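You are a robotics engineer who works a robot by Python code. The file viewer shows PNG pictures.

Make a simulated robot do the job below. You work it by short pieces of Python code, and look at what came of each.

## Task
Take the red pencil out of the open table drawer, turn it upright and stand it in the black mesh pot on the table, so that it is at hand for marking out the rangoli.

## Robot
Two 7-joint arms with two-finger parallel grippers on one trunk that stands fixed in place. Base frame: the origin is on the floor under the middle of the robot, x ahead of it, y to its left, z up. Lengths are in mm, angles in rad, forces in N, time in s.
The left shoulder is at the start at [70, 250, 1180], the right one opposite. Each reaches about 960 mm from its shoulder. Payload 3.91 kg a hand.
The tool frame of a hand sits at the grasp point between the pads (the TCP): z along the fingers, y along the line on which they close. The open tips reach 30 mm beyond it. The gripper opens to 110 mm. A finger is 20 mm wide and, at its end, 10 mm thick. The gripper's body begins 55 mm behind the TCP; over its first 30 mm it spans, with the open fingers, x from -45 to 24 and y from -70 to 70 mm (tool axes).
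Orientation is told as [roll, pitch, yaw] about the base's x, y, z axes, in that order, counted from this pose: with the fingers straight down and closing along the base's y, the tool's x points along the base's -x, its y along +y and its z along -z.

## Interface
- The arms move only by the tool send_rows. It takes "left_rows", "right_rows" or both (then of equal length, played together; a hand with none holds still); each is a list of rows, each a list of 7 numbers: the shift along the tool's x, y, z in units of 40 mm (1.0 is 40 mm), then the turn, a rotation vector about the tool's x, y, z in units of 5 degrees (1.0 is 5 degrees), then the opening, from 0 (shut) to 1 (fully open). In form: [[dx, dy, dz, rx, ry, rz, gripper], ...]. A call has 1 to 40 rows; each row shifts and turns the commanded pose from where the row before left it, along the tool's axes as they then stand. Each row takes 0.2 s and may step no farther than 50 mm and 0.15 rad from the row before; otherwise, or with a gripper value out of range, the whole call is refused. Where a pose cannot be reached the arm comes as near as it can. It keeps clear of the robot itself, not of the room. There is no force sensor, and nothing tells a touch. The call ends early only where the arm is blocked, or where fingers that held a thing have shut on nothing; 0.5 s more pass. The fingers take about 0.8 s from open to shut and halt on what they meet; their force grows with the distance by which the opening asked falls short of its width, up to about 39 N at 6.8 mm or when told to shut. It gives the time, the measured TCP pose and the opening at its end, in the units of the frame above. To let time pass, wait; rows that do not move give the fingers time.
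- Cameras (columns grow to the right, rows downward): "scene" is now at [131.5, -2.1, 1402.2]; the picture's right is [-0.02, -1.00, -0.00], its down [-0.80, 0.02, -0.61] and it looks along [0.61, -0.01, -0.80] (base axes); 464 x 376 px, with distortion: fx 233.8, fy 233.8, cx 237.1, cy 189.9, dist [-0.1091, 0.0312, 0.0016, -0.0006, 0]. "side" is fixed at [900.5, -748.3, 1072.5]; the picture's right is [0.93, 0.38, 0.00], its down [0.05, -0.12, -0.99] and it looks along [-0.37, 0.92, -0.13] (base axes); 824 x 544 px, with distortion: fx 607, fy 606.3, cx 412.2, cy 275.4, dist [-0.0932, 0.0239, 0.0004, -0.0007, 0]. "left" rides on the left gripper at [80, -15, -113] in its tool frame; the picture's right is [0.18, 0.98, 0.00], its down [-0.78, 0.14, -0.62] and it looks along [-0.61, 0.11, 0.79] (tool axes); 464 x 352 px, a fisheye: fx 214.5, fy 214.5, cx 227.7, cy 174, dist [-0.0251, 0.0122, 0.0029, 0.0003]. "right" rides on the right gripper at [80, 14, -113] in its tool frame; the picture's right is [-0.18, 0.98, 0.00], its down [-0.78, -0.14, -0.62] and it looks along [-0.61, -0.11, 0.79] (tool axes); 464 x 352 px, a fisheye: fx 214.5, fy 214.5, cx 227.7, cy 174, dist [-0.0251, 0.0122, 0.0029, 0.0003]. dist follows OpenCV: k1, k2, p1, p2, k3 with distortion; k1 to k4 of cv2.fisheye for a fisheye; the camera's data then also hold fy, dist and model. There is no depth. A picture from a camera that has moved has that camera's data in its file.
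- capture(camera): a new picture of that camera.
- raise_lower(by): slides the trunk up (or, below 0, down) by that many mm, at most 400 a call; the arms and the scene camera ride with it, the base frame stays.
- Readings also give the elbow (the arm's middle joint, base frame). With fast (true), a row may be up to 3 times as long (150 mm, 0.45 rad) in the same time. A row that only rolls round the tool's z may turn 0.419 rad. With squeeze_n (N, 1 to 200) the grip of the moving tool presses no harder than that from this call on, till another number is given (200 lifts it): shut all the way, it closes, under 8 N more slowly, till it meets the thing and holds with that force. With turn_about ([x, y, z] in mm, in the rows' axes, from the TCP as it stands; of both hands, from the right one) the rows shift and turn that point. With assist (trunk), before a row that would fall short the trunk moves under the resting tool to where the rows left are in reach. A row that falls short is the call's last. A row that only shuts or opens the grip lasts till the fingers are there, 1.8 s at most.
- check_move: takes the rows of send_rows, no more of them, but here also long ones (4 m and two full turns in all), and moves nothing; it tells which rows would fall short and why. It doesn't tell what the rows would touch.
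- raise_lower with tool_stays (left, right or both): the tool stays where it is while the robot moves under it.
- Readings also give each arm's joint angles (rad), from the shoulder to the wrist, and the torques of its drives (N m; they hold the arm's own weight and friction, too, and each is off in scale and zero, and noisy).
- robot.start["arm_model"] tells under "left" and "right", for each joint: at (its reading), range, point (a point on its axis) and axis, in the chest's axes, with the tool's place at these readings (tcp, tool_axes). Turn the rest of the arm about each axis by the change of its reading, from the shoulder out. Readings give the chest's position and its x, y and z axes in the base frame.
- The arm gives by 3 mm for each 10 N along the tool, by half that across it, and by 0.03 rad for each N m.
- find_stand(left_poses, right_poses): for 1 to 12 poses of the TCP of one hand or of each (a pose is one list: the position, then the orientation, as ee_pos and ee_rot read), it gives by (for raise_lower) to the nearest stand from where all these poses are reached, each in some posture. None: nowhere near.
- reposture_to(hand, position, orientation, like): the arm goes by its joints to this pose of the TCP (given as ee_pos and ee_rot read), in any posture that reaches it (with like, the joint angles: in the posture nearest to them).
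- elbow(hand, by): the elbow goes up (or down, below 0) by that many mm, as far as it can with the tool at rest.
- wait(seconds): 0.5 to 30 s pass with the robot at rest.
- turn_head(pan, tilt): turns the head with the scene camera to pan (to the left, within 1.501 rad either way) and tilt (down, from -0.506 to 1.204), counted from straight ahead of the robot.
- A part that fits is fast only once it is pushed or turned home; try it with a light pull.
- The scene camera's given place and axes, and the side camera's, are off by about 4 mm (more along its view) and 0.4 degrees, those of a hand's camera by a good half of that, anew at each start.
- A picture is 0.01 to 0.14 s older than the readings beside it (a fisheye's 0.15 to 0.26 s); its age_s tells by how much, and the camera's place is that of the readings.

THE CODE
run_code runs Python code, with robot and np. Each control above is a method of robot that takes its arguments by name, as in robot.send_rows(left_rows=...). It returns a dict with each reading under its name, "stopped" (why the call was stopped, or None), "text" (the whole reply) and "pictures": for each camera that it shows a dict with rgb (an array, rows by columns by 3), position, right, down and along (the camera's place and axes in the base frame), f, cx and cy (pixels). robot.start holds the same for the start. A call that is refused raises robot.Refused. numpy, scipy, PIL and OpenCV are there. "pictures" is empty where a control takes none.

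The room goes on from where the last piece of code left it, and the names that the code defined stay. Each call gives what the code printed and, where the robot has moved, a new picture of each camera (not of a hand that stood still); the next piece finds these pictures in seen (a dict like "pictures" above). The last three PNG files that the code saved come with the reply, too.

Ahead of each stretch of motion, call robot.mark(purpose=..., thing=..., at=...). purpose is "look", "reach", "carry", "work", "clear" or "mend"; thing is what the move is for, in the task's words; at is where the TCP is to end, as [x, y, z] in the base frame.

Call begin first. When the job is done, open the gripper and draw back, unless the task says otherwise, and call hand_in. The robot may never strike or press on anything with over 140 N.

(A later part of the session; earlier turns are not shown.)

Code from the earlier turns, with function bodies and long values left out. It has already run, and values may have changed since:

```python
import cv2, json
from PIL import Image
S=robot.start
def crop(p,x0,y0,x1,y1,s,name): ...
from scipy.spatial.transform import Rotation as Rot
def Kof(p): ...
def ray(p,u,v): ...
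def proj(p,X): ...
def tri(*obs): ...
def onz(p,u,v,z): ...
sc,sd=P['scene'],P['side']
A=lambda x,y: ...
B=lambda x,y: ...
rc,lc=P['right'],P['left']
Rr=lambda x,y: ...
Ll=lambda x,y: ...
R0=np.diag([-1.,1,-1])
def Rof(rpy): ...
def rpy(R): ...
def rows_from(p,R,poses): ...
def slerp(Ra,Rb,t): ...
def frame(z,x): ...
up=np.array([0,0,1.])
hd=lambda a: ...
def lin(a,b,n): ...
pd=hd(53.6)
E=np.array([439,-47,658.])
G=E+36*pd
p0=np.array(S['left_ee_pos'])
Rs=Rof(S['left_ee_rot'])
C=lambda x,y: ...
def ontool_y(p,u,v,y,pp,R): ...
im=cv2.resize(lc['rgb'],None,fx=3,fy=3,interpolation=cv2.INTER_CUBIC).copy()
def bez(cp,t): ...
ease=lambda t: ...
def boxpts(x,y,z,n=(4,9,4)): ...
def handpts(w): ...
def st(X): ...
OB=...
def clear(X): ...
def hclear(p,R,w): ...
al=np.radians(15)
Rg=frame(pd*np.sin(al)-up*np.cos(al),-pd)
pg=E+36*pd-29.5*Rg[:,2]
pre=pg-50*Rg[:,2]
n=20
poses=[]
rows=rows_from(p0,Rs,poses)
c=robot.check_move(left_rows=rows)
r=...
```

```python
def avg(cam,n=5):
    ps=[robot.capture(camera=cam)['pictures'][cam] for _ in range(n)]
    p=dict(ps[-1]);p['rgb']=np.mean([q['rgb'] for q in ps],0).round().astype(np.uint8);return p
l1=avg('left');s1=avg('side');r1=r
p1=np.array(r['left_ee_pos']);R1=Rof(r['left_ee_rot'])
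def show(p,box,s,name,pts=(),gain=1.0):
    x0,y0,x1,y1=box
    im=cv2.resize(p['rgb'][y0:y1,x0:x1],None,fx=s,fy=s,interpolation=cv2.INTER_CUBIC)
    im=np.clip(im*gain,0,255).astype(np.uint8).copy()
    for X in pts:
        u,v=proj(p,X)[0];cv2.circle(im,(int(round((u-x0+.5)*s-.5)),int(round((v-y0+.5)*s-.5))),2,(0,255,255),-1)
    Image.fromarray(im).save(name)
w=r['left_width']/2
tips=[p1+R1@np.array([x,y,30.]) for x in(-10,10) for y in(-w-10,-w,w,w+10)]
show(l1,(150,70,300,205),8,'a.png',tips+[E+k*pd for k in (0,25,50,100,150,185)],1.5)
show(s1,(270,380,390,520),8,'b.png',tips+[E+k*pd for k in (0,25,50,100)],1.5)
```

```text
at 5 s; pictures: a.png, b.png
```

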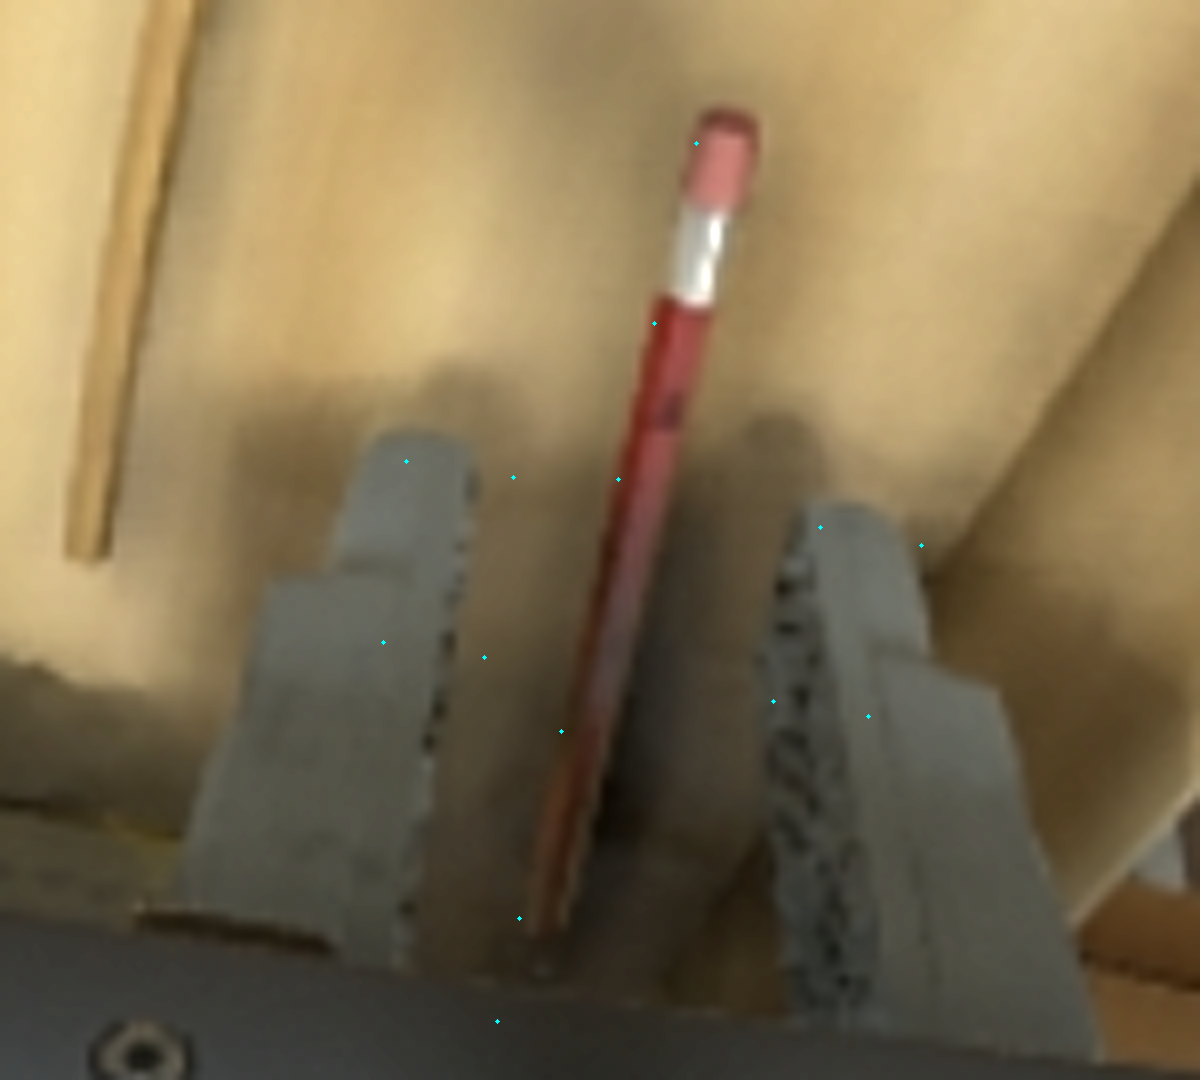

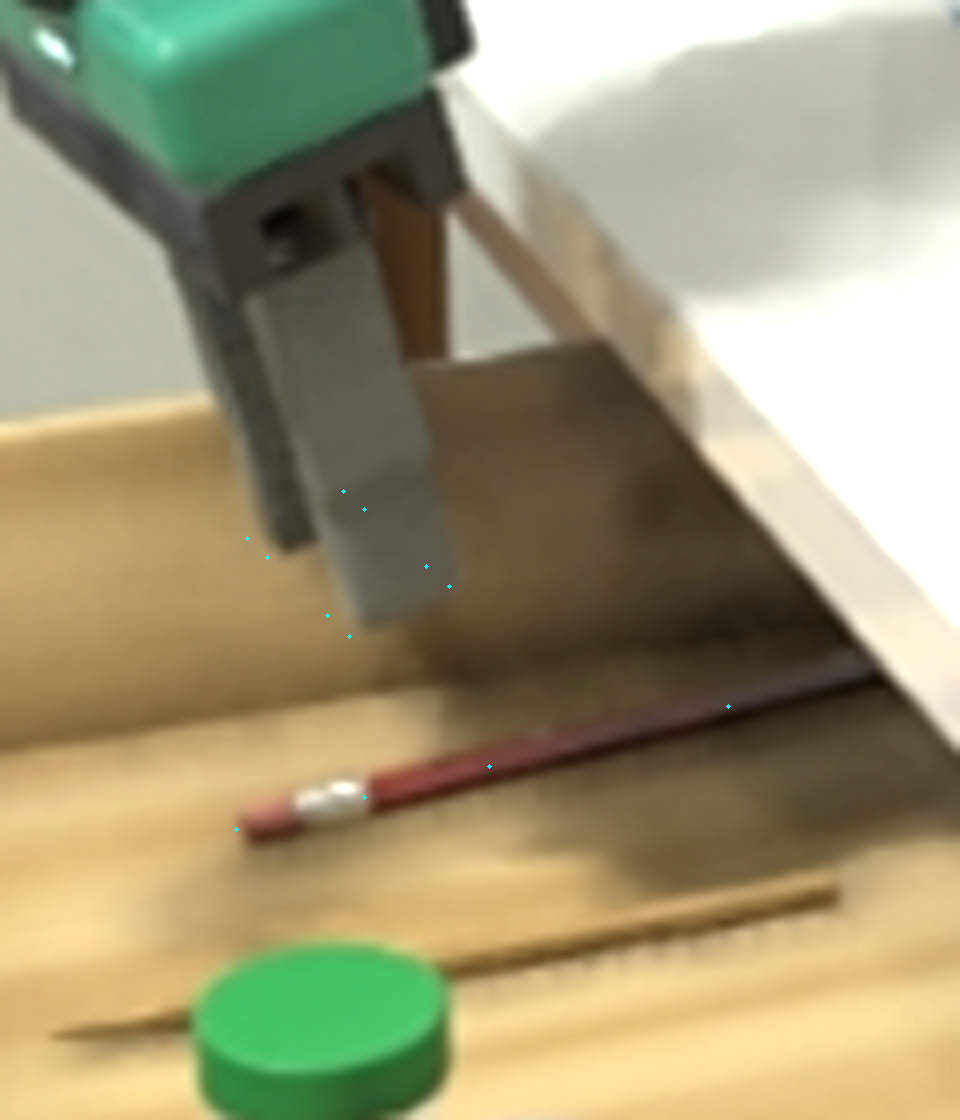

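```python
from scipy.optimize import least_squares
def px(box,s): return lambda x,y:(box[0]+(x+.5)/s-.5,box[1]+(y+.5)/s-.5)
L1=px((150,70),8);S1=px((270,380),8);L0=px((280/3,100),6);D=px((220,0),6)
pr=np.array(S['right_ee_pos']);Rr0=Rof(S['right_ee_rot'])
def corr(p,c):
    M=np.stack([p['right'],p['down'],p['along']],1);q=dict(p)
    q['position']=p['position']+M@c[:3];M2=M@Rot.from_rotvec(np.radians(c[3:])).as_matrix()
    q['right'],q['down'],q['along']=M2.T;return q
T=lambda p,R,*x:p+R@np.array(x,float)
known=[(2,lc,L0(381,108),T(p0,Rs,10,-55,30)),(2,lc,L0(380,243),T(p0,Rs,-10,-55,30)),(2,lc,L0(1232,249),T(p0,Rs,10,55,30)),(2,lc,L0(1184,367),T(p0,Rs,-10,55,30)),
 (2,l1,L1(483,443),T(p1,R1,10,-w,30)),(2,l1,L1(795,497),T(p1,R1,10,w,30)),
 (1,s1,S1(411,610),T(p1,R1,0,-w-9,30)),(1,s1,S1(279,556),T(p1,R1,10,w,30)),
 (1,sd,C(391,1042),T(p0,Rs,0,-60,30)),(1,sd,C(537,1051),T(p0,Rs,0,60,30)),
 (1,sd,D(280,655),T(pr,Rr0,0,-60,30)),(1,sd,D(727,748),T(pr,Rr0,0,60,30))]
feat={'eraser':[(0,sc,A(295,850)),(1,s1,S1(245,827)),(2,l1,L1(731,128)),(2,lc,Ll(803,4))],
 'ferrule':[(0,sc,A(268,833)),(1,s1,S1(332,803)),(2,l1,L1(697,256)),(2,lc,Ll(826,24))],
 'stick':[(0,sc,A(250,679)),(1,s1,S1(838,888)),(2,l1,L1(88,555))],
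 'green':[(0,sc,A(546,622)),(1,sd,B(331,432)),(3,rc,Rr(547,196)),(2,lc,Ll(425,251))],
 'blue':[(0,sc,A(591,545)),(1,sd,B(406,506)),(3,rc,Rr(484,319)),(2,lc,Ll(365,364))],
 'corner':[(0,sc,A(680,246)),(3,rc,Rr(362,822)),(2,lc,Ll(236,801))],
 'pottop':[(0,sc,A(362,153)),(1,sd,B(1036,95))],
 'potbot':[(0,sc,A(353,263)),(1,sd,B(1028,330)),(2,lc,Ll(575,805)),(3,rc,Rr(838,728))]}
names=list(feat);X0=np.array([tri(*[(p,*uv) for _,p,uv in feat[k]])[0] for k in names])
sig=np.array([[3,3,5,.3,.3,.3]]*2+[[1.5,1.5,2.5,.2,.2,.2]]*2)
def res(x):
    c=x[:24].reshape(4,6);X=x[24:].reshape(-1,3);o=[(c/sig).ravel()]
    for i,p,uv,Y in known:o.append((proj(corr(p,c[i]),Y)[0]-uv)/.4)
    for k,Y in zip(names,X):
        for i,p,uv in feat[k]:o.append((proj(corr(p,c[i]),Y)[0]-uv)/.5)
    return np.concatenate(o)
sol=least_squares(res,np.r_[np.zeros(24),X0.ravel()]);CC=sol.x[:24].reshape(4,6)
sdv=np.sqrt(np.diag(np.linalg.inv(sol.jac.T@sol.jac)))[24:].reshape(-1,3)
print(CC,np.sqrt(np.mean(sol.fun**2)),abs(sol.fun).max())
F=dict(zip(names,sol.x[24:].reshape(-1,3)))
for k,e in zip(names,sdv):print(k,F[k],e)
l1c=corr(l1,CC[2]);s1c=corr(s1,CC[1]);zc=(F['ferrule'][2]+F['eraser'][2])/2
pts=np.array([onz(l1c,*L1(*q),zc) for q in[(731,128),(685,305),(641,500),(597,690),(549,920),(540,975)]]);print(pts)
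print([np.degrees(np.arctan2(*(q-pts[0])[[1,0]])).round(1) for q in pts[1:]],np.linalg.norm(pts-pts[0],axis=1))
print('side far',onz(s1c,*S1(860,668),zc))
print('width',np.linalg.norm(onz(l1c,*L1(653,305),zc)-onz(l1c,*L1(714,316),zc)))
print('wall foot',st(np.array([onz(l1c,*L1(*q),zc-3.6) for q in[(1195,185),(950,560),(700,920)]])))
print('edge',st(np.array([F['corner']]+[onz(corr(lc,CC[2]),*Ll(*q),F['corner'][2]) for q in [(600,325),(955,5)]]+[onz(corr(sd,CC[1]),*B(*q),F['corner'][2]) for q in [(470,190),(805,548)]])))
show(l1,(190,160,250,205),16,'a.png',[],3)
show(l1,(0,0,464,260),3,'b.png',[],1.4)
```

```text
[[-1.662  1.121 -3.671 -0.172 -0.333 -0.218]
 [ 1.19  -1.362 -3.303 -0.015 -0.174  0.067]
 [ 2.522  1.925  0.991 -0.215 -0.111 -0.274]
 [ 0.863 -0.189 -0.101  0.059  0.062  0.141]] 0.6457241004498716 2.2379364110556565
eraser [435.144 -42.252 655.493] [0.424 0.635 0.895]
ferrule [445.495 -28.751 656.435] [0.442 0.674 0.869]
stick [544.815 -19.785 654.53 ] [0.616 0.723 0.765]
green [ 544.342 -189.12   718.414] [0.751 0.978 0.88 ]
blue [ 596.777 -223.956  717.868] [0.74  1.008 0.906]
corner [ 813.071 -315.93   756.315] [2.316 1.858 3.219]
pottop [793.633 -90.947 855.839] [0.755 2.147 0.949]
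potbot [793.847 -91.242 762.088] [0.666 1.251 0.874]
[[435.  -42.5 656. ]
 [449.9 -22.5 656. ]
 [468.4   3.4 656. ]
 [490.7  34.3 656. ]
 [525.9  84.3 656. ]
 [536.1  99.6 656. ]]
[np.float64(53.3), np.float64(54.0), np.float64(54.0), np.float64(54.4), np.float64(54.6)] [  0.     24.94   56.766  94.872 156.016 174.395]
side far [510.6  61.4 656. ]
width 7.360027173862862
wall foot [[ -84.994 -285.105  652.4  ]
 [ -18.738 -285.035  652.4  ]
 [  76.297 -286.166  652.4  ]]
edge [[   1.514 -798.324  756.315]
 [   2.97  -461.458  756.3  ]
 [   1.626 -280.934  756.3  ]
 [  -0.212 -388.272  756.3  ]
 [   3.748 -715.239  756.3  ]]
at 5 s; pictures: a.png, b.png
```

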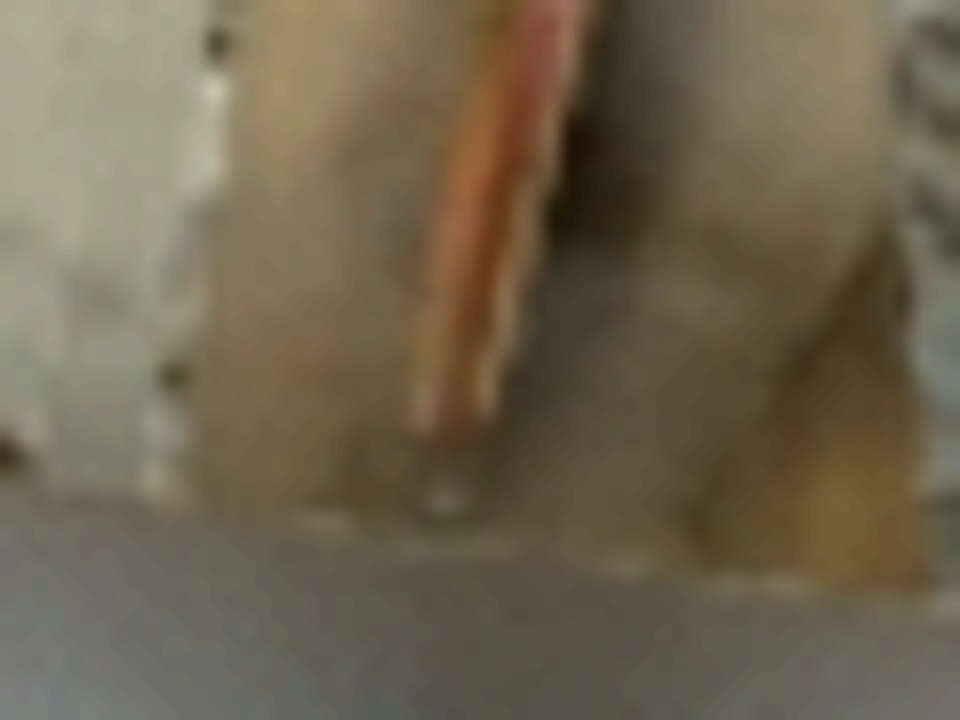

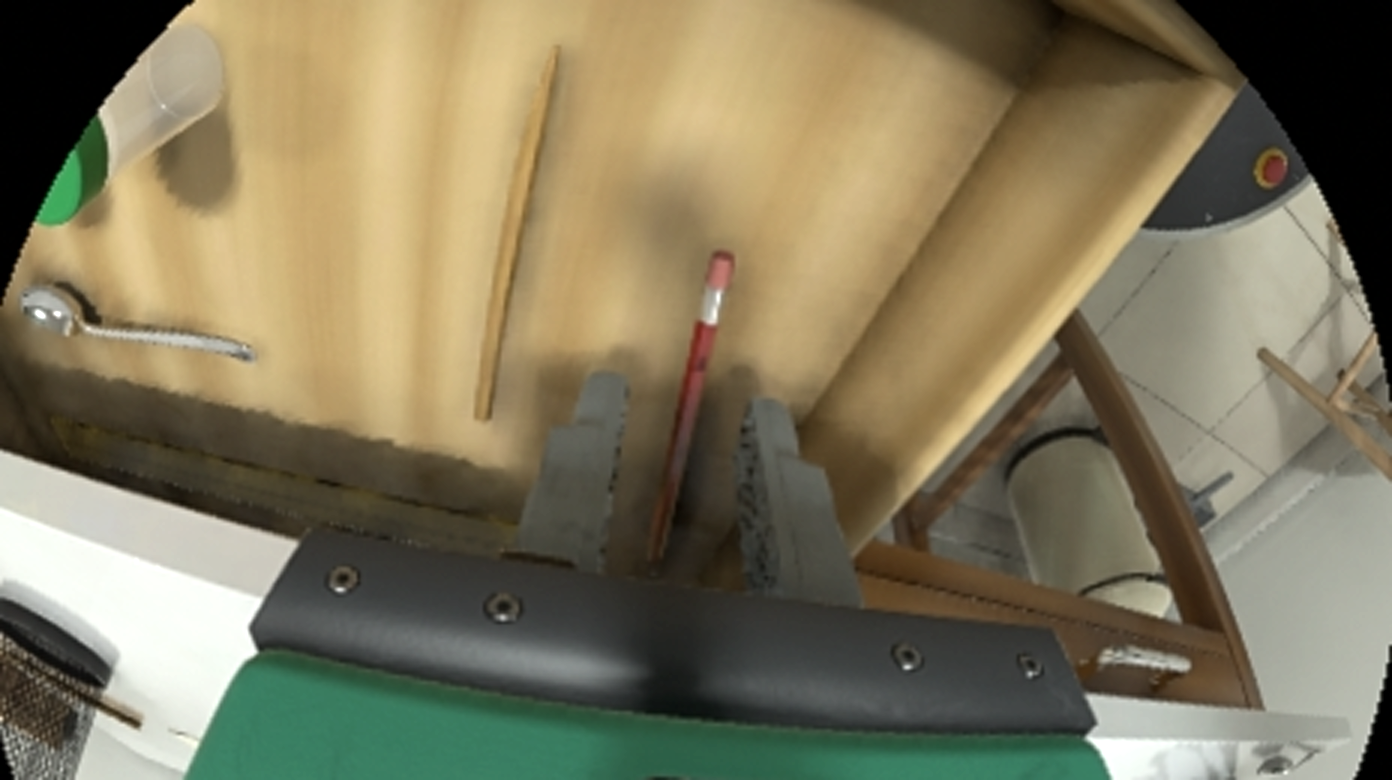

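```python
E=np.array([435.1,-42.5,656.]);pd=hd(54.2)
Rg=frame(pd*np.sin(al)-up*np.cos(al),-pd)
pg=E+37*pd-29.5*Rg[:,2];pg[2]=684.6
print(pg,hclear(pg,Rg,29))
g=28/110;n=6
poses=[(bez([p1,pg-22*Rg[:,2],pg],ease(i/n)),slerp(R1,Rg,ease(i/n)),g) for i in range(1,n+1)]
robot.mark(purpose='reach',thing='red pencil',at=[float(x) for x in pg])
r=robot.send_rows(left_rows=rows_from(p1,R1,poses));print(r['text'])
p2=np.array(r['left_ee_pos']);R2=Rof(r['left_ee_rot'])
l2=avg('left');s2=avg('side');w=r['left_width']/2
tips=[p2+R2@np.array([x,y,30.]) for x in(-10,10) for y in(-w-10,-w,w,w+10)]
show(corr(l2,CC[2]),(150,60,300,205),8,'a.png',tips+[E+k*pd for k in (0,25,50,100,150,185)],1.8)
show(corr(s2,CC[1]),(270,400,390,520),8,'b.png',tips+[E+k*pd for k in (0,25,50,100)],1.5)
```

```text
[452.277 -18.683 684.6  ] {'table': 9.6, 'wall': 8.5, 'front': 34.7}
time_s: 6.6
left_ee_pos: [452.7, -20.3, 685.9]
left_ee_rot: [0.002, -0.259, 0.945]
left_width: 29.1
left_joint angles: [1.098, 0.157, -1.869, 1.627, 0.915, -1.482, 2.595]
left_joint torques: [19.18, -2.97, 8.53, 5.12, -0.4, -0.17, -0.27]
left_elbow: [424.3, 295.4, 995.5]
right_ee_pos: [615.7, -289.7, 1170.9]
right_ee_rot: [0.002, 0.002, 0.0]
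right_width: 110.1
right_joint angles: [1.62, 0.777, -1.157, 1.574, -1.532, 2.018, -2.328]
right_joint torques: [22.45, 0.5, 10.48, 2.39, 0.06, -0.21, 0.1]
right_elbow: [366.5, -516.9, 1203.3]
left joints allow a turn about the tool's z of: [5.76, -1.396]
trunk travel left (down, up): [-615.0, 325.0]
chest position: [3.9, -0.7, 1180.1]
chest axes: [[1.0, 0.0, -0.0041], [0.0, 1.0, 0.0012], [0.0041, -0.0012, 1.0]]
head pan, tilt: [-0.023, 0.915]
at 7 s; pictures: scene, left, side, a.png, b.png
```

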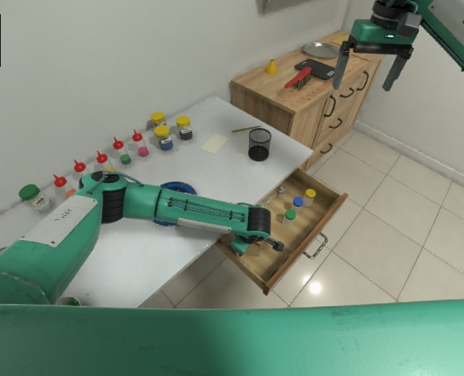

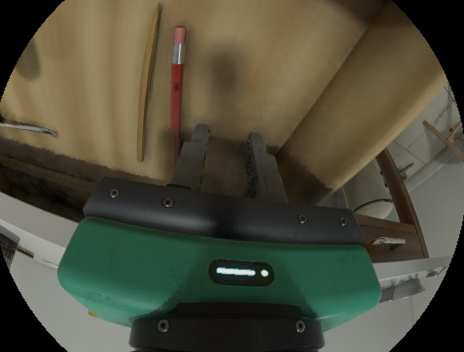

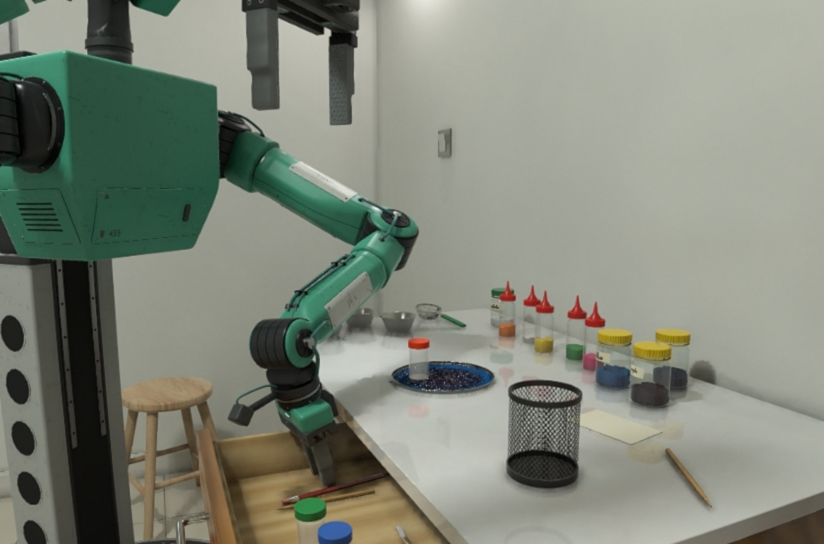

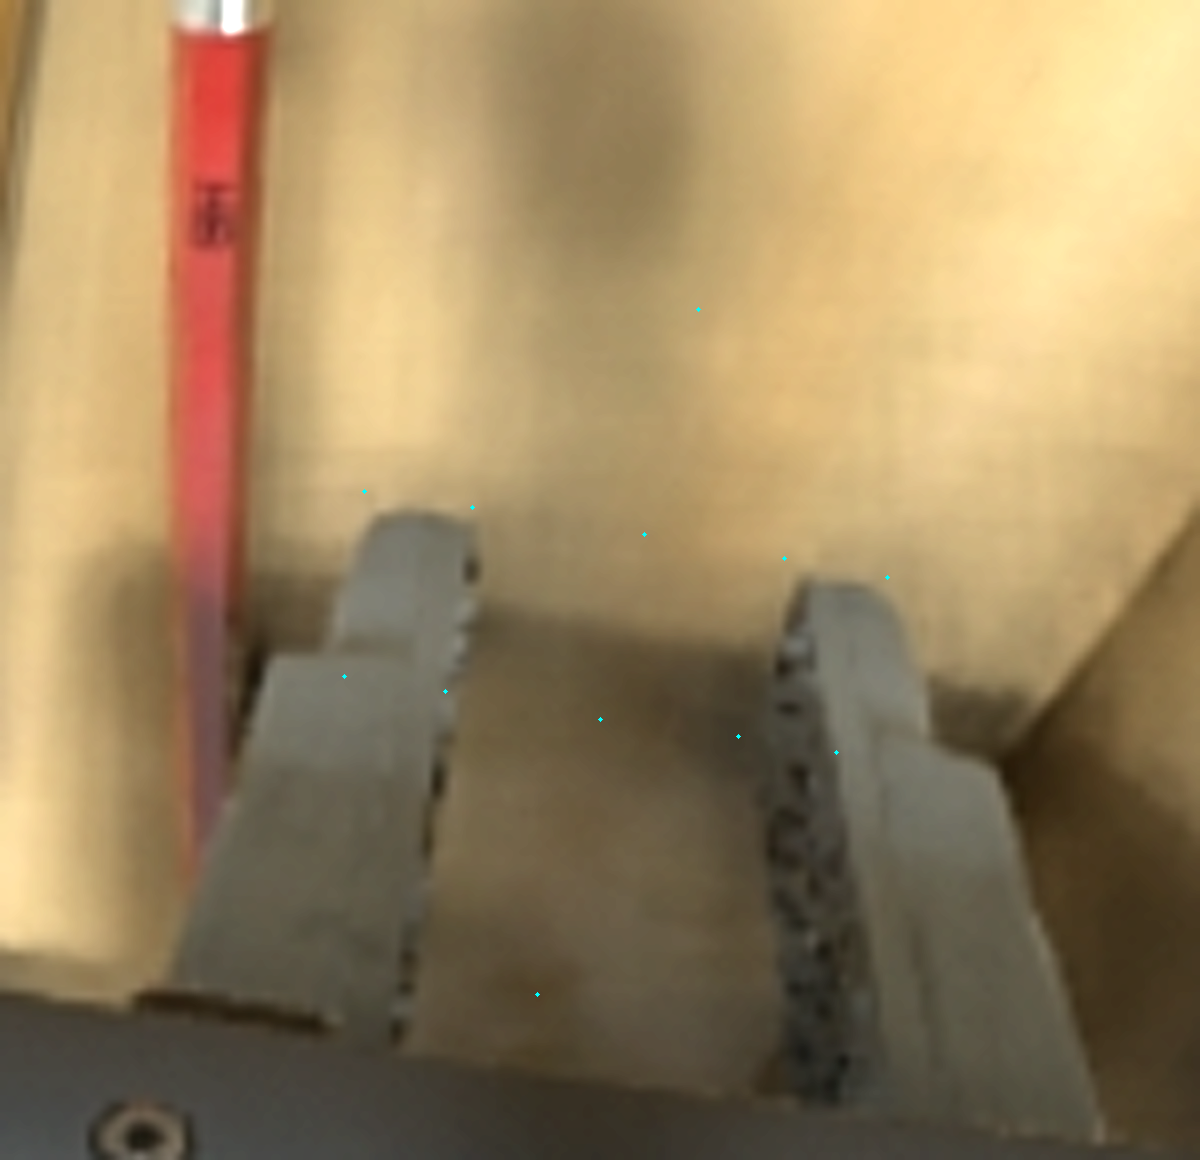

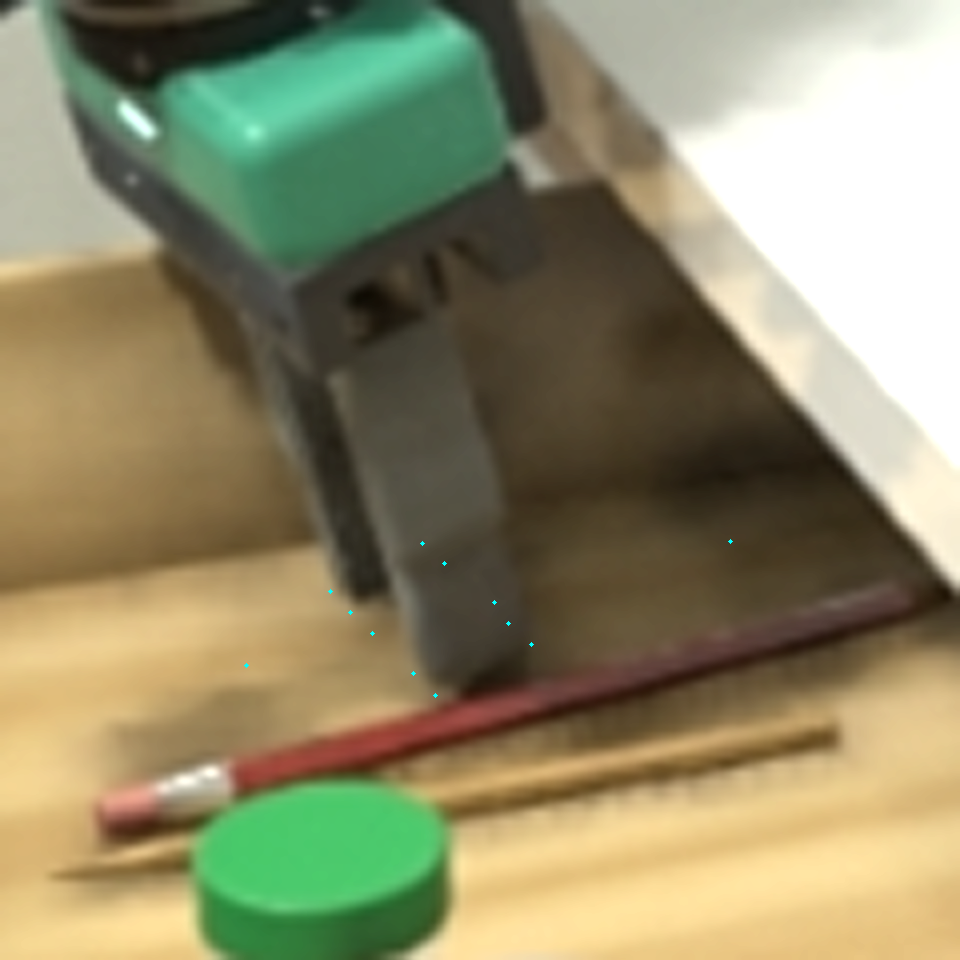

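```python
l2=avg('left');s2=avg('side');l2c=corr(l2,CC[2]);s2c=corr(s2,CC[1])
show(l2c,(120,0,240,180),7,'a.png',[F['stick']],1.6)
show(s2c,(270,455,410,520),10,'b.png',[F['stick']],1.8)
```

```text
at 7 s; pictures: a.png, b.png
```

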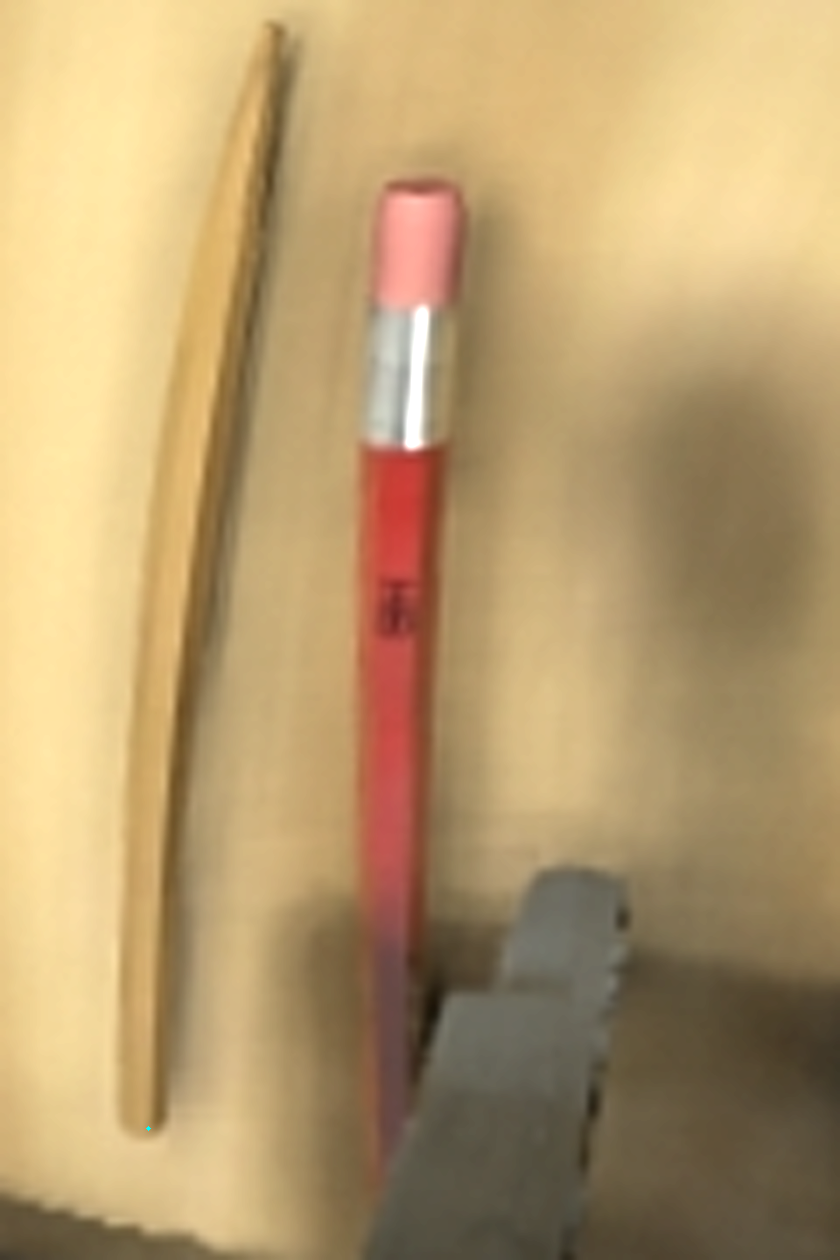

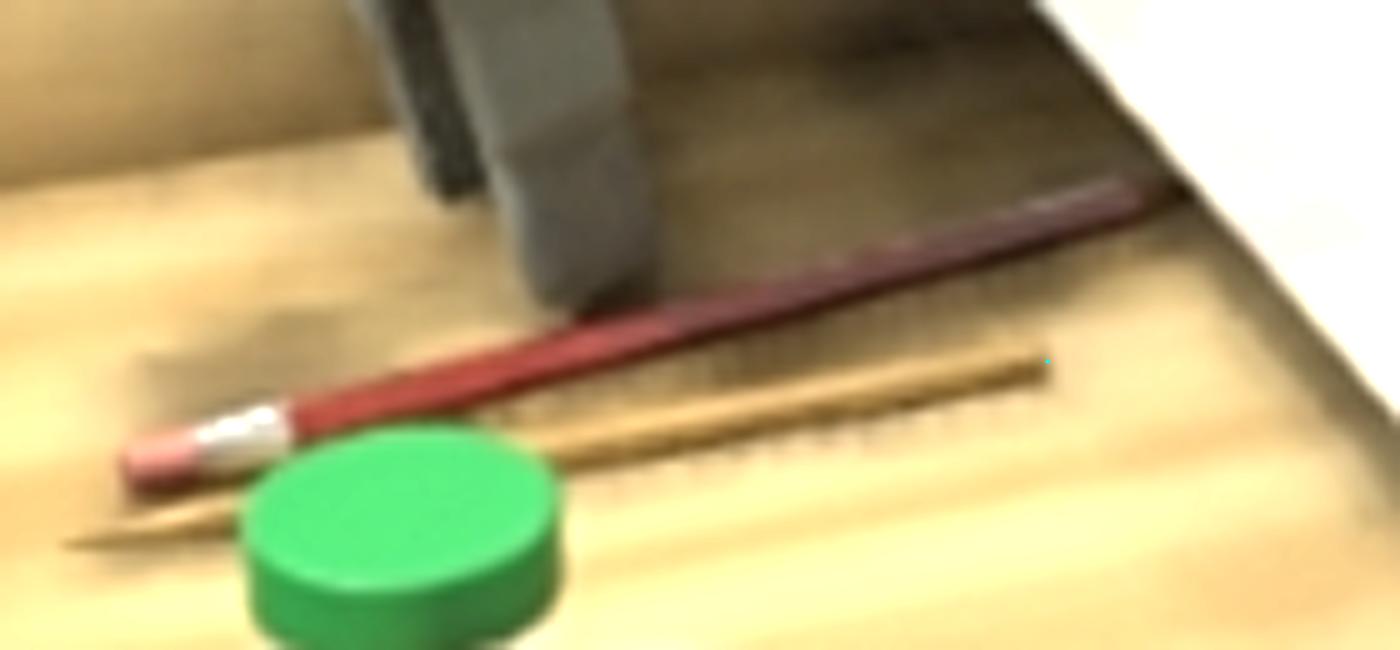

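```python
L2=px((120,0),7);S2=px((270,455),10)
feat['er2']=[(2,l2,L2(423,187)),(1,s2,S2(126,468))]
feat['fa2']=[(2,l2,L2(413,303)),(1,s2,S2(196,447))]
feat['fb2']=[(2,l2,L2(404,442)),(1,s2,S2(288,426))]
feat['stick'].append((2,l2,L2(143,1128)))
feat['sticktip']=[(2,l2,L2(274,20)),(1,s2,S2(60,545)),(0,sc,A(428,830)),(2,l1,px((0,0),3)(556,44))]
names=list(feat);X0=np.array([tri(*[(p,*uv) for _,p,uv in feat[k]])[0] for k in names])
sol=least_squares(res,np.r_[np.zeros(24),X0.ravel()]);CC=sol.x[:24].reshape(4,6)
sdv=np.sqrt(np.diag(np.linalg.inv(sol.jac.T@sol.jac)))[24:].reshape(-1,3)
print(CC,np.sqrt(np.mean(sol.fun**2)),abs(sol.fun).max())
F=dict(zip(names,sol.x[24:].reshape(-1,3)))
for k,e in zip(names,sdv):print(k,F[k],e)
l2c=corr(l2,CC[2]);s2c=corr(s2,CC[1]);zc=np.mean([F[k][2] for k in('er2','fa2','fb2')])
pts=np.array([onz(l2c,*L2(*q),zc) for q in[(423,187),(404,442),(396,700),(393,950)]]+[onz(s2c,*S2(*q),zc) for q in[(670,325),(1135,200)]]);print(pts)
print([np.degrees(np.arctan2(*(q-pts[0])[[1,0]])).round(1) for q in pts[1:]],np.linalg.norm(pts-pts[0],axis=1))
print(st(pts))
print('stick',st(np.array([onz(l2c,*L2(*q),654.5) for q in[(274,20),(185,300),(252,300),(140,600),(208,600),(122,900),(176,900),(143,1128)]])))
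```

```text
[[-1.494  1.11  -4.029 -0.186 -0.321 -0.24 ]
 [ 1.252 -1.104 -3.602 -0.001 -0.182  0.095]
 [ 2.544  2.03   1.194 -0.171 -0.117 -0.3  ]
 [ 0.765 -0.195 -0.112  0.059  0.047  0.131]] 0.6120882671165039 2.22857948164382
eraser [435.093 -42.411 655.646] [0.421 0.621 0.879]
ferrule [445.427 -28.931 656.582] [0.438 0.656 0.853]
stick [544.819 -20.25  654.802] [0.589 0.57  0.644]
green [ 544.27  -189.409  718.404] [0.738 0.948 0.853]
blue [ 596.718 -224.249  717.836] [0.729 0.979 0.874]
corner [ 813.153 -316.245  756.117] [2.309 1.849 3.171]
pottop [793.65  -91.247 855.71 ] [0.753 2.133 0.928]
potbot [793.805 -91.447 761.916] [0.662 1.226 0.833]
er2 [ 442.121 -100.841  656.079] [0.411 0.392 0.82 ]
fa2 [448.152 -92.503 656.445] [0.428 0.403 0.813]
fb2 [456.151 -81.7   655.974] [0.451 0.429 0.8  ]
sticktip [ 444.853 -119.827  654.84 ] [0.385 0.358 0.775]
[[ 442.  -100.9  656.2]
 [ 456.   -81.8  656.2]
 [ 472.1  -59.2  656.2]
 [ 492.   -31.9  656.2]
 [ 491.   -34.2  656.2]
 [ 536.3   28.   656.2]]
[np.float64(53.8), np.float64(54.2), np.float64(54.1), np.float64(53.7), np.float64(53.8)] [  0.     23.681  51.429  85.212  82.764 159.711]
[[-108.824 -383.888  656.2  ]
 [ -85.418 -380.282  656.2  ]
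 [ -58.053 -375.686  656.2  ]
 [ -24.678 -370.453  656.2  ]
 [ -27.011 -371.372  656.2  ]
 [  49.002 -359.422  656.2  ]]
stick [[-120.067 -399.374  654.5  ]
 [ -93.904 -402.485  654.5  ]
 [ -95.035 -396.404  654.5  ]
 [ -61.66  -403.334  654.5  ]
 [ -63.357 -396.263  654.5  ]
 [ -20.506 -403.334  654.5  ]
 [ -22.486 -396.687  654.5  ]
 [  21.425 -400.01   654.5  ]]
at 7 s; pictures: none, as the robot has not moved
```

```python
E=np.array([442.1,-100.85,656.1]);pd=hd(53.95);pl=np.cross(up,pd)
al=np.radians(10)
Rg=frame(pd*np.sin(al)-up*np.cos(al),-pd)
pg=E+55*pd+1.3*pl-28.5*Rg[:,2];pg[2]=684.0
print(pg,hclear(pg,Rg,16))
pre=pg+up*10;n=8
poses=[(bez([p2,p2+up*30,pre+up*18,pre],ease(i/n)),slerp(R2,Rg,ease((i-2)/(n-3))),(28-13*ease(i/4))/110) for i in range(1,n+1)]
for p,R,g in poses:print(p,(p-E)@pl,hclear(p,R,g*110))
rows=rows_from(p2,R2,poses)
c=robot.check_move(left_rows=rows);print(c['text'])
if 'every row is in reach' in c['text']:
    robot.mark(purpose='mend',thing='red pencil',at=[float(x) for x in pg])
    r=robot.send_rows(left_rows=rows);print(r['text'][:330])
    p3=np.array(r['left_ee_pos']);R3=Rof(r['left_ee_rot']);print(pre,rpy(Rg))
    l3=avg('left');s3=avg('side');w=r['left_width']/2
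    tips=[p3-up*10+R3@np.array([x,y,30.]) for x in(10,) for y in(-w-10,-w,w,w+10)]
    show(corr(l3,CC[2]),(160,40,290,205),7,'a.png',tips+[E+k*pd for k in (0,23.7,50,100,160,180)],1.8)
    show(corr(s3,CC[1]),(270,420,400,520),9,'b.png',[E+k*pd for k in (0,23.7,100,160)],1.5)
```

```text
[470.504 -59.619 684.   ] {'table': 20.3, 'wall': 22.9, 'front': 37.6}
[452.775 -20.467 689.179] 38.673843277097816 {'table': 10.3, 'wall': 13.3, 'front': 38.0}
[453.734 -22.583 696.961] 36.653722798128506 {'table': 11.5, 'wall': 18.6, 'front': 44.1}
[456.741 -29.225 704.573] 30.31293555440648 {'table': 16.7, 'wall': 27.7, 'front': 50.9}
[461.602 -39.959 707.95 ] 20.066406330038298 {'table': 20.6, 'wall': 33.2, 'front': 55.5}
[466.462 -50.693 706.055] 9.819877105670011 {'table': 21.2, 'wall': 34.3, 'front': 55.8}
[469.47  -57.336 700.939] 3.479089861948028 {'table': 20.4, 'wall': 33.4, 'front': 52.8}
[470.428 -59.452 695.993] 1.4589693829786783 {'table': 20.2, 'wall': 30.9, 'front': 48.9}
[470.504 -59.619 694.   ] 1.2999999999999865 {'table': 20.3, 'wall': 29.6, 'front': 47.0}
every row is in reach
time_s: 8.5
left_ee_pos: [469.2, -59.0, 693.6]
left_ee_rot: [0.001, -0.176, 0.942]
left_width: 14.0
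left_joint angles: [1.096, 0.096, -1.81, 1.527, 0.981, -1.436, 2.522]
left_joint torques: [19.79, -3.28, 8.74, 4.56, -0.43, -0.02, -0.21]
left_elbow: [421.7, 268.6, 988.9]
right_ee_pos: [615.7, -289.7, 1170.9]
right_ee_rot: [0.002
[470.504 -59.619 694.   ] [ 0.    -0.175  0.942]
at 9 s; pictures: scene, left, side, a.png, b.png
```

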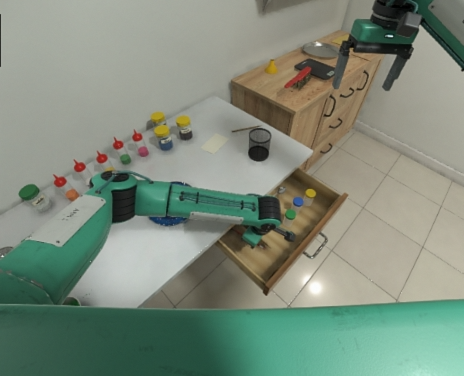

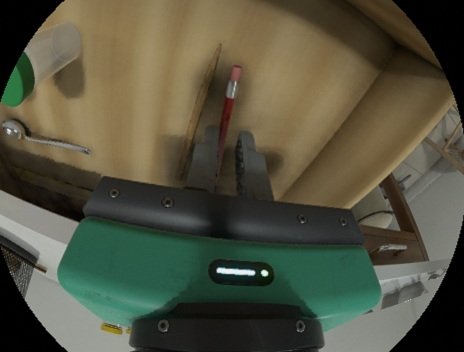

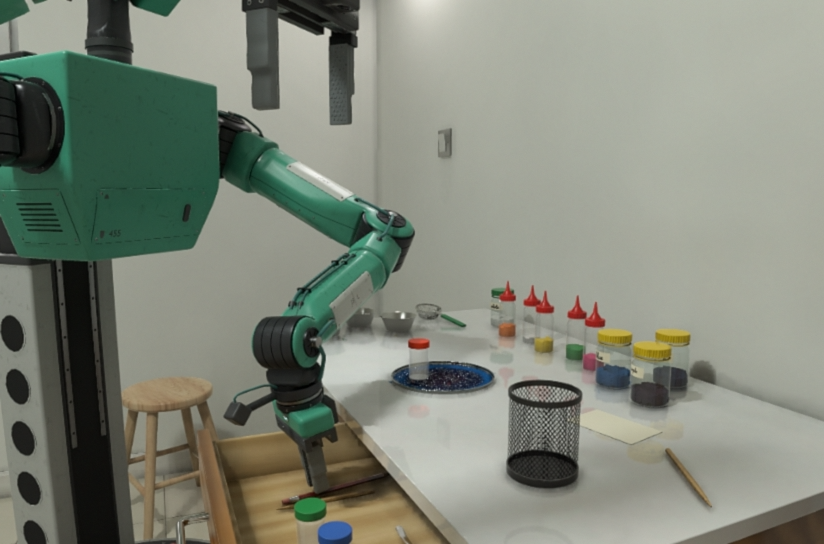

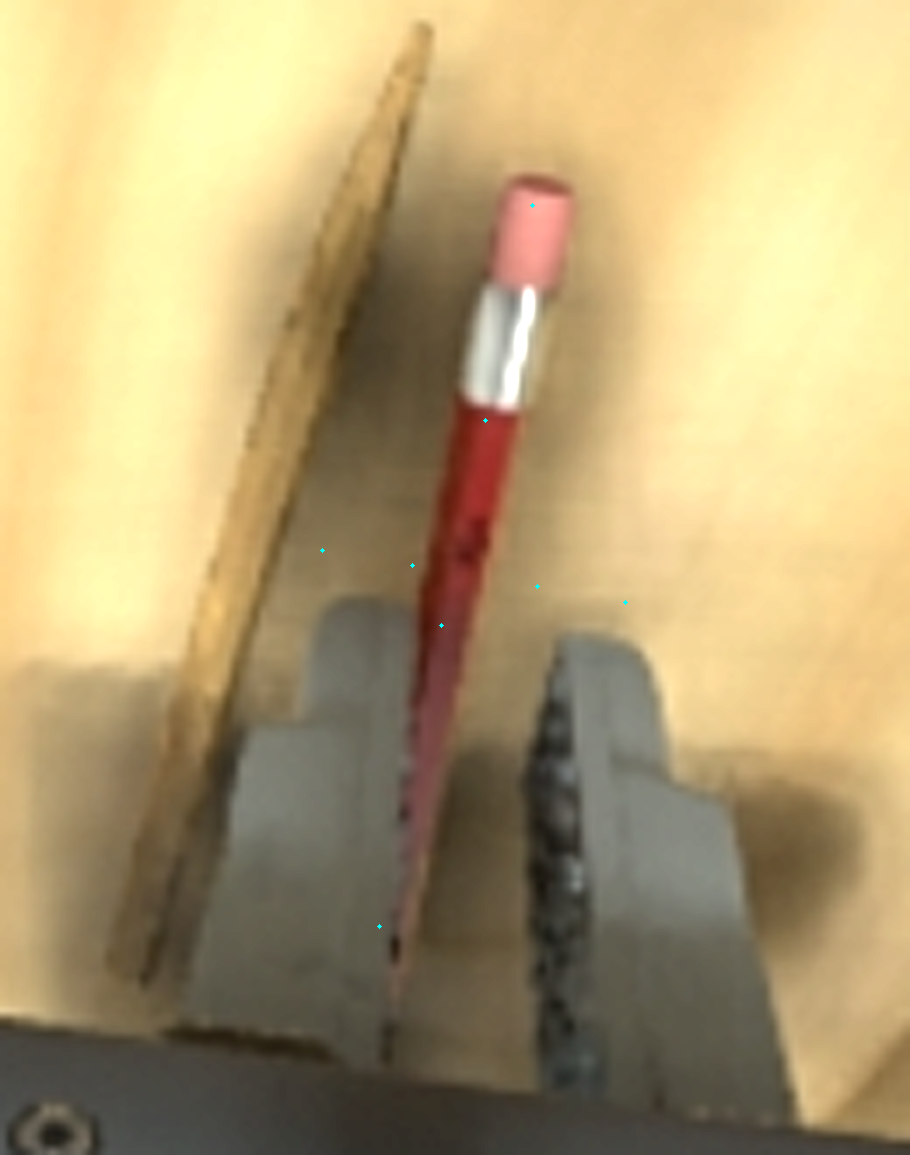

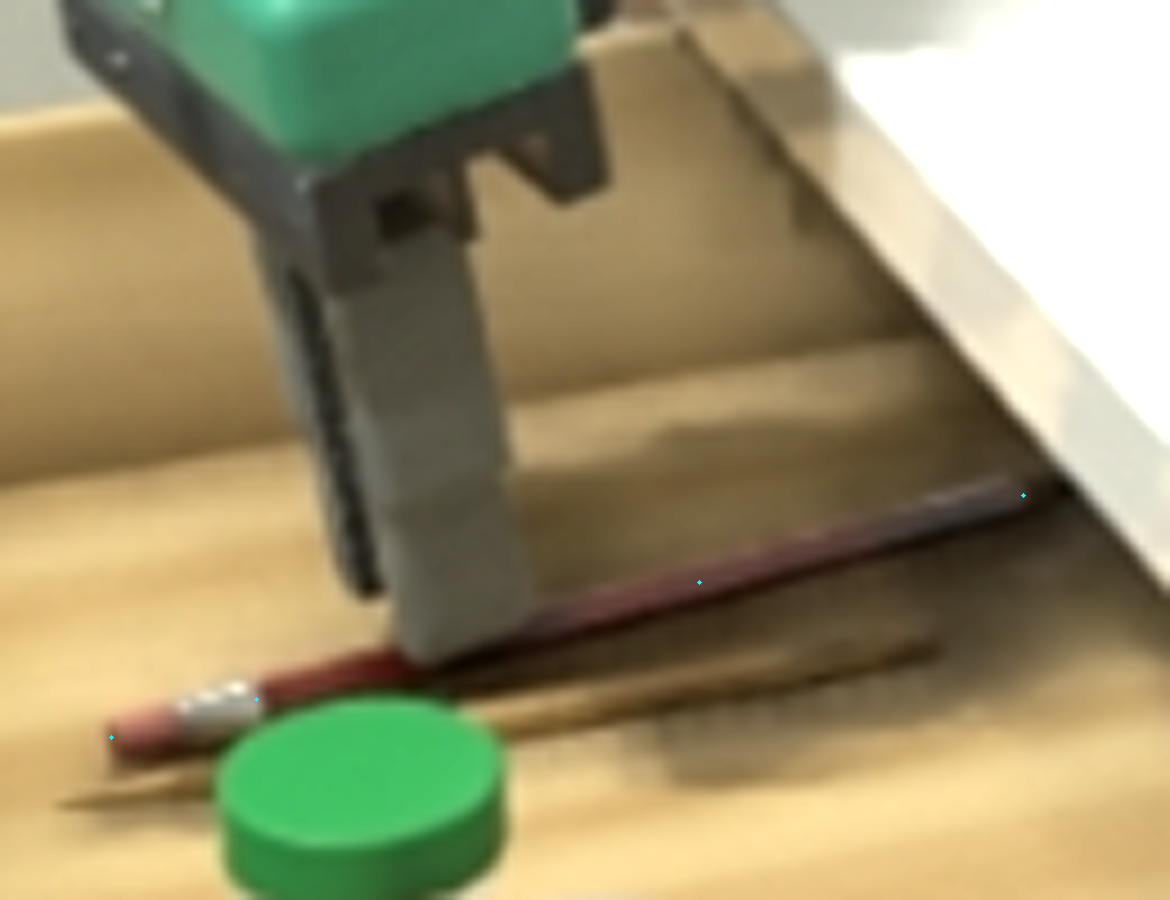

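```python
pg=p3-2.0*pl+1.0*pd;pg[2]=683.7;g=15/110
poses=[(p3+(pg-p3)*np.array([a,a,b]),R3,g) for a,b in((.8,.35),(1,.8),(1,1),(1,1))]+[(pg,R3,0)]
robot.mark(purpose='reach',thing='red pencil',at=[float(x) for x in pg])
r=robot.send_rows(left_rows=rows_from(p3,R3,poses),squeeze_n=20);print(r['text'][:330],r['stopped'])
p4=np.array(r['left_ee_pos']);R4=Rof(r['left_ee_rot']);print(pg)
l4=avg('left');s4=avg('side')
show(corr(l4,CC[2]),(160,40,290,205),7,'a.png',[E+k*pd for k in (0,23.7,50,100,160,180)],1.8)
show(corr(s4,CC[1]),(270,420,400,520),9,'b.png',[E+k*pd for k in (0,23.7,100,160)],1.5)
```

```text
time_s: 10.3
left_ee_pos: [471.4, -59.8, 684.0]
left_ee_rot: [-0.002, -0.177, 0.942]
left_width: 6.1
left_joint angles: [1.084, 0.089, -1.813, 1.503, 0.969, -1.422, 2.513]
left_joint torques: [19.67, -3.85, 9.45, 4.48, -0.32, -0.15, -0.27]
left_elbow: [421.4, 266.0, 988.9]
right_ee_pos: [615.8, -289.7, 1170.8]
right_ee_rot: [0.0 None
[471.405 -59.368 683.7  ]
at 10 s; pictures: scene, left, side, a.png, b.png
```

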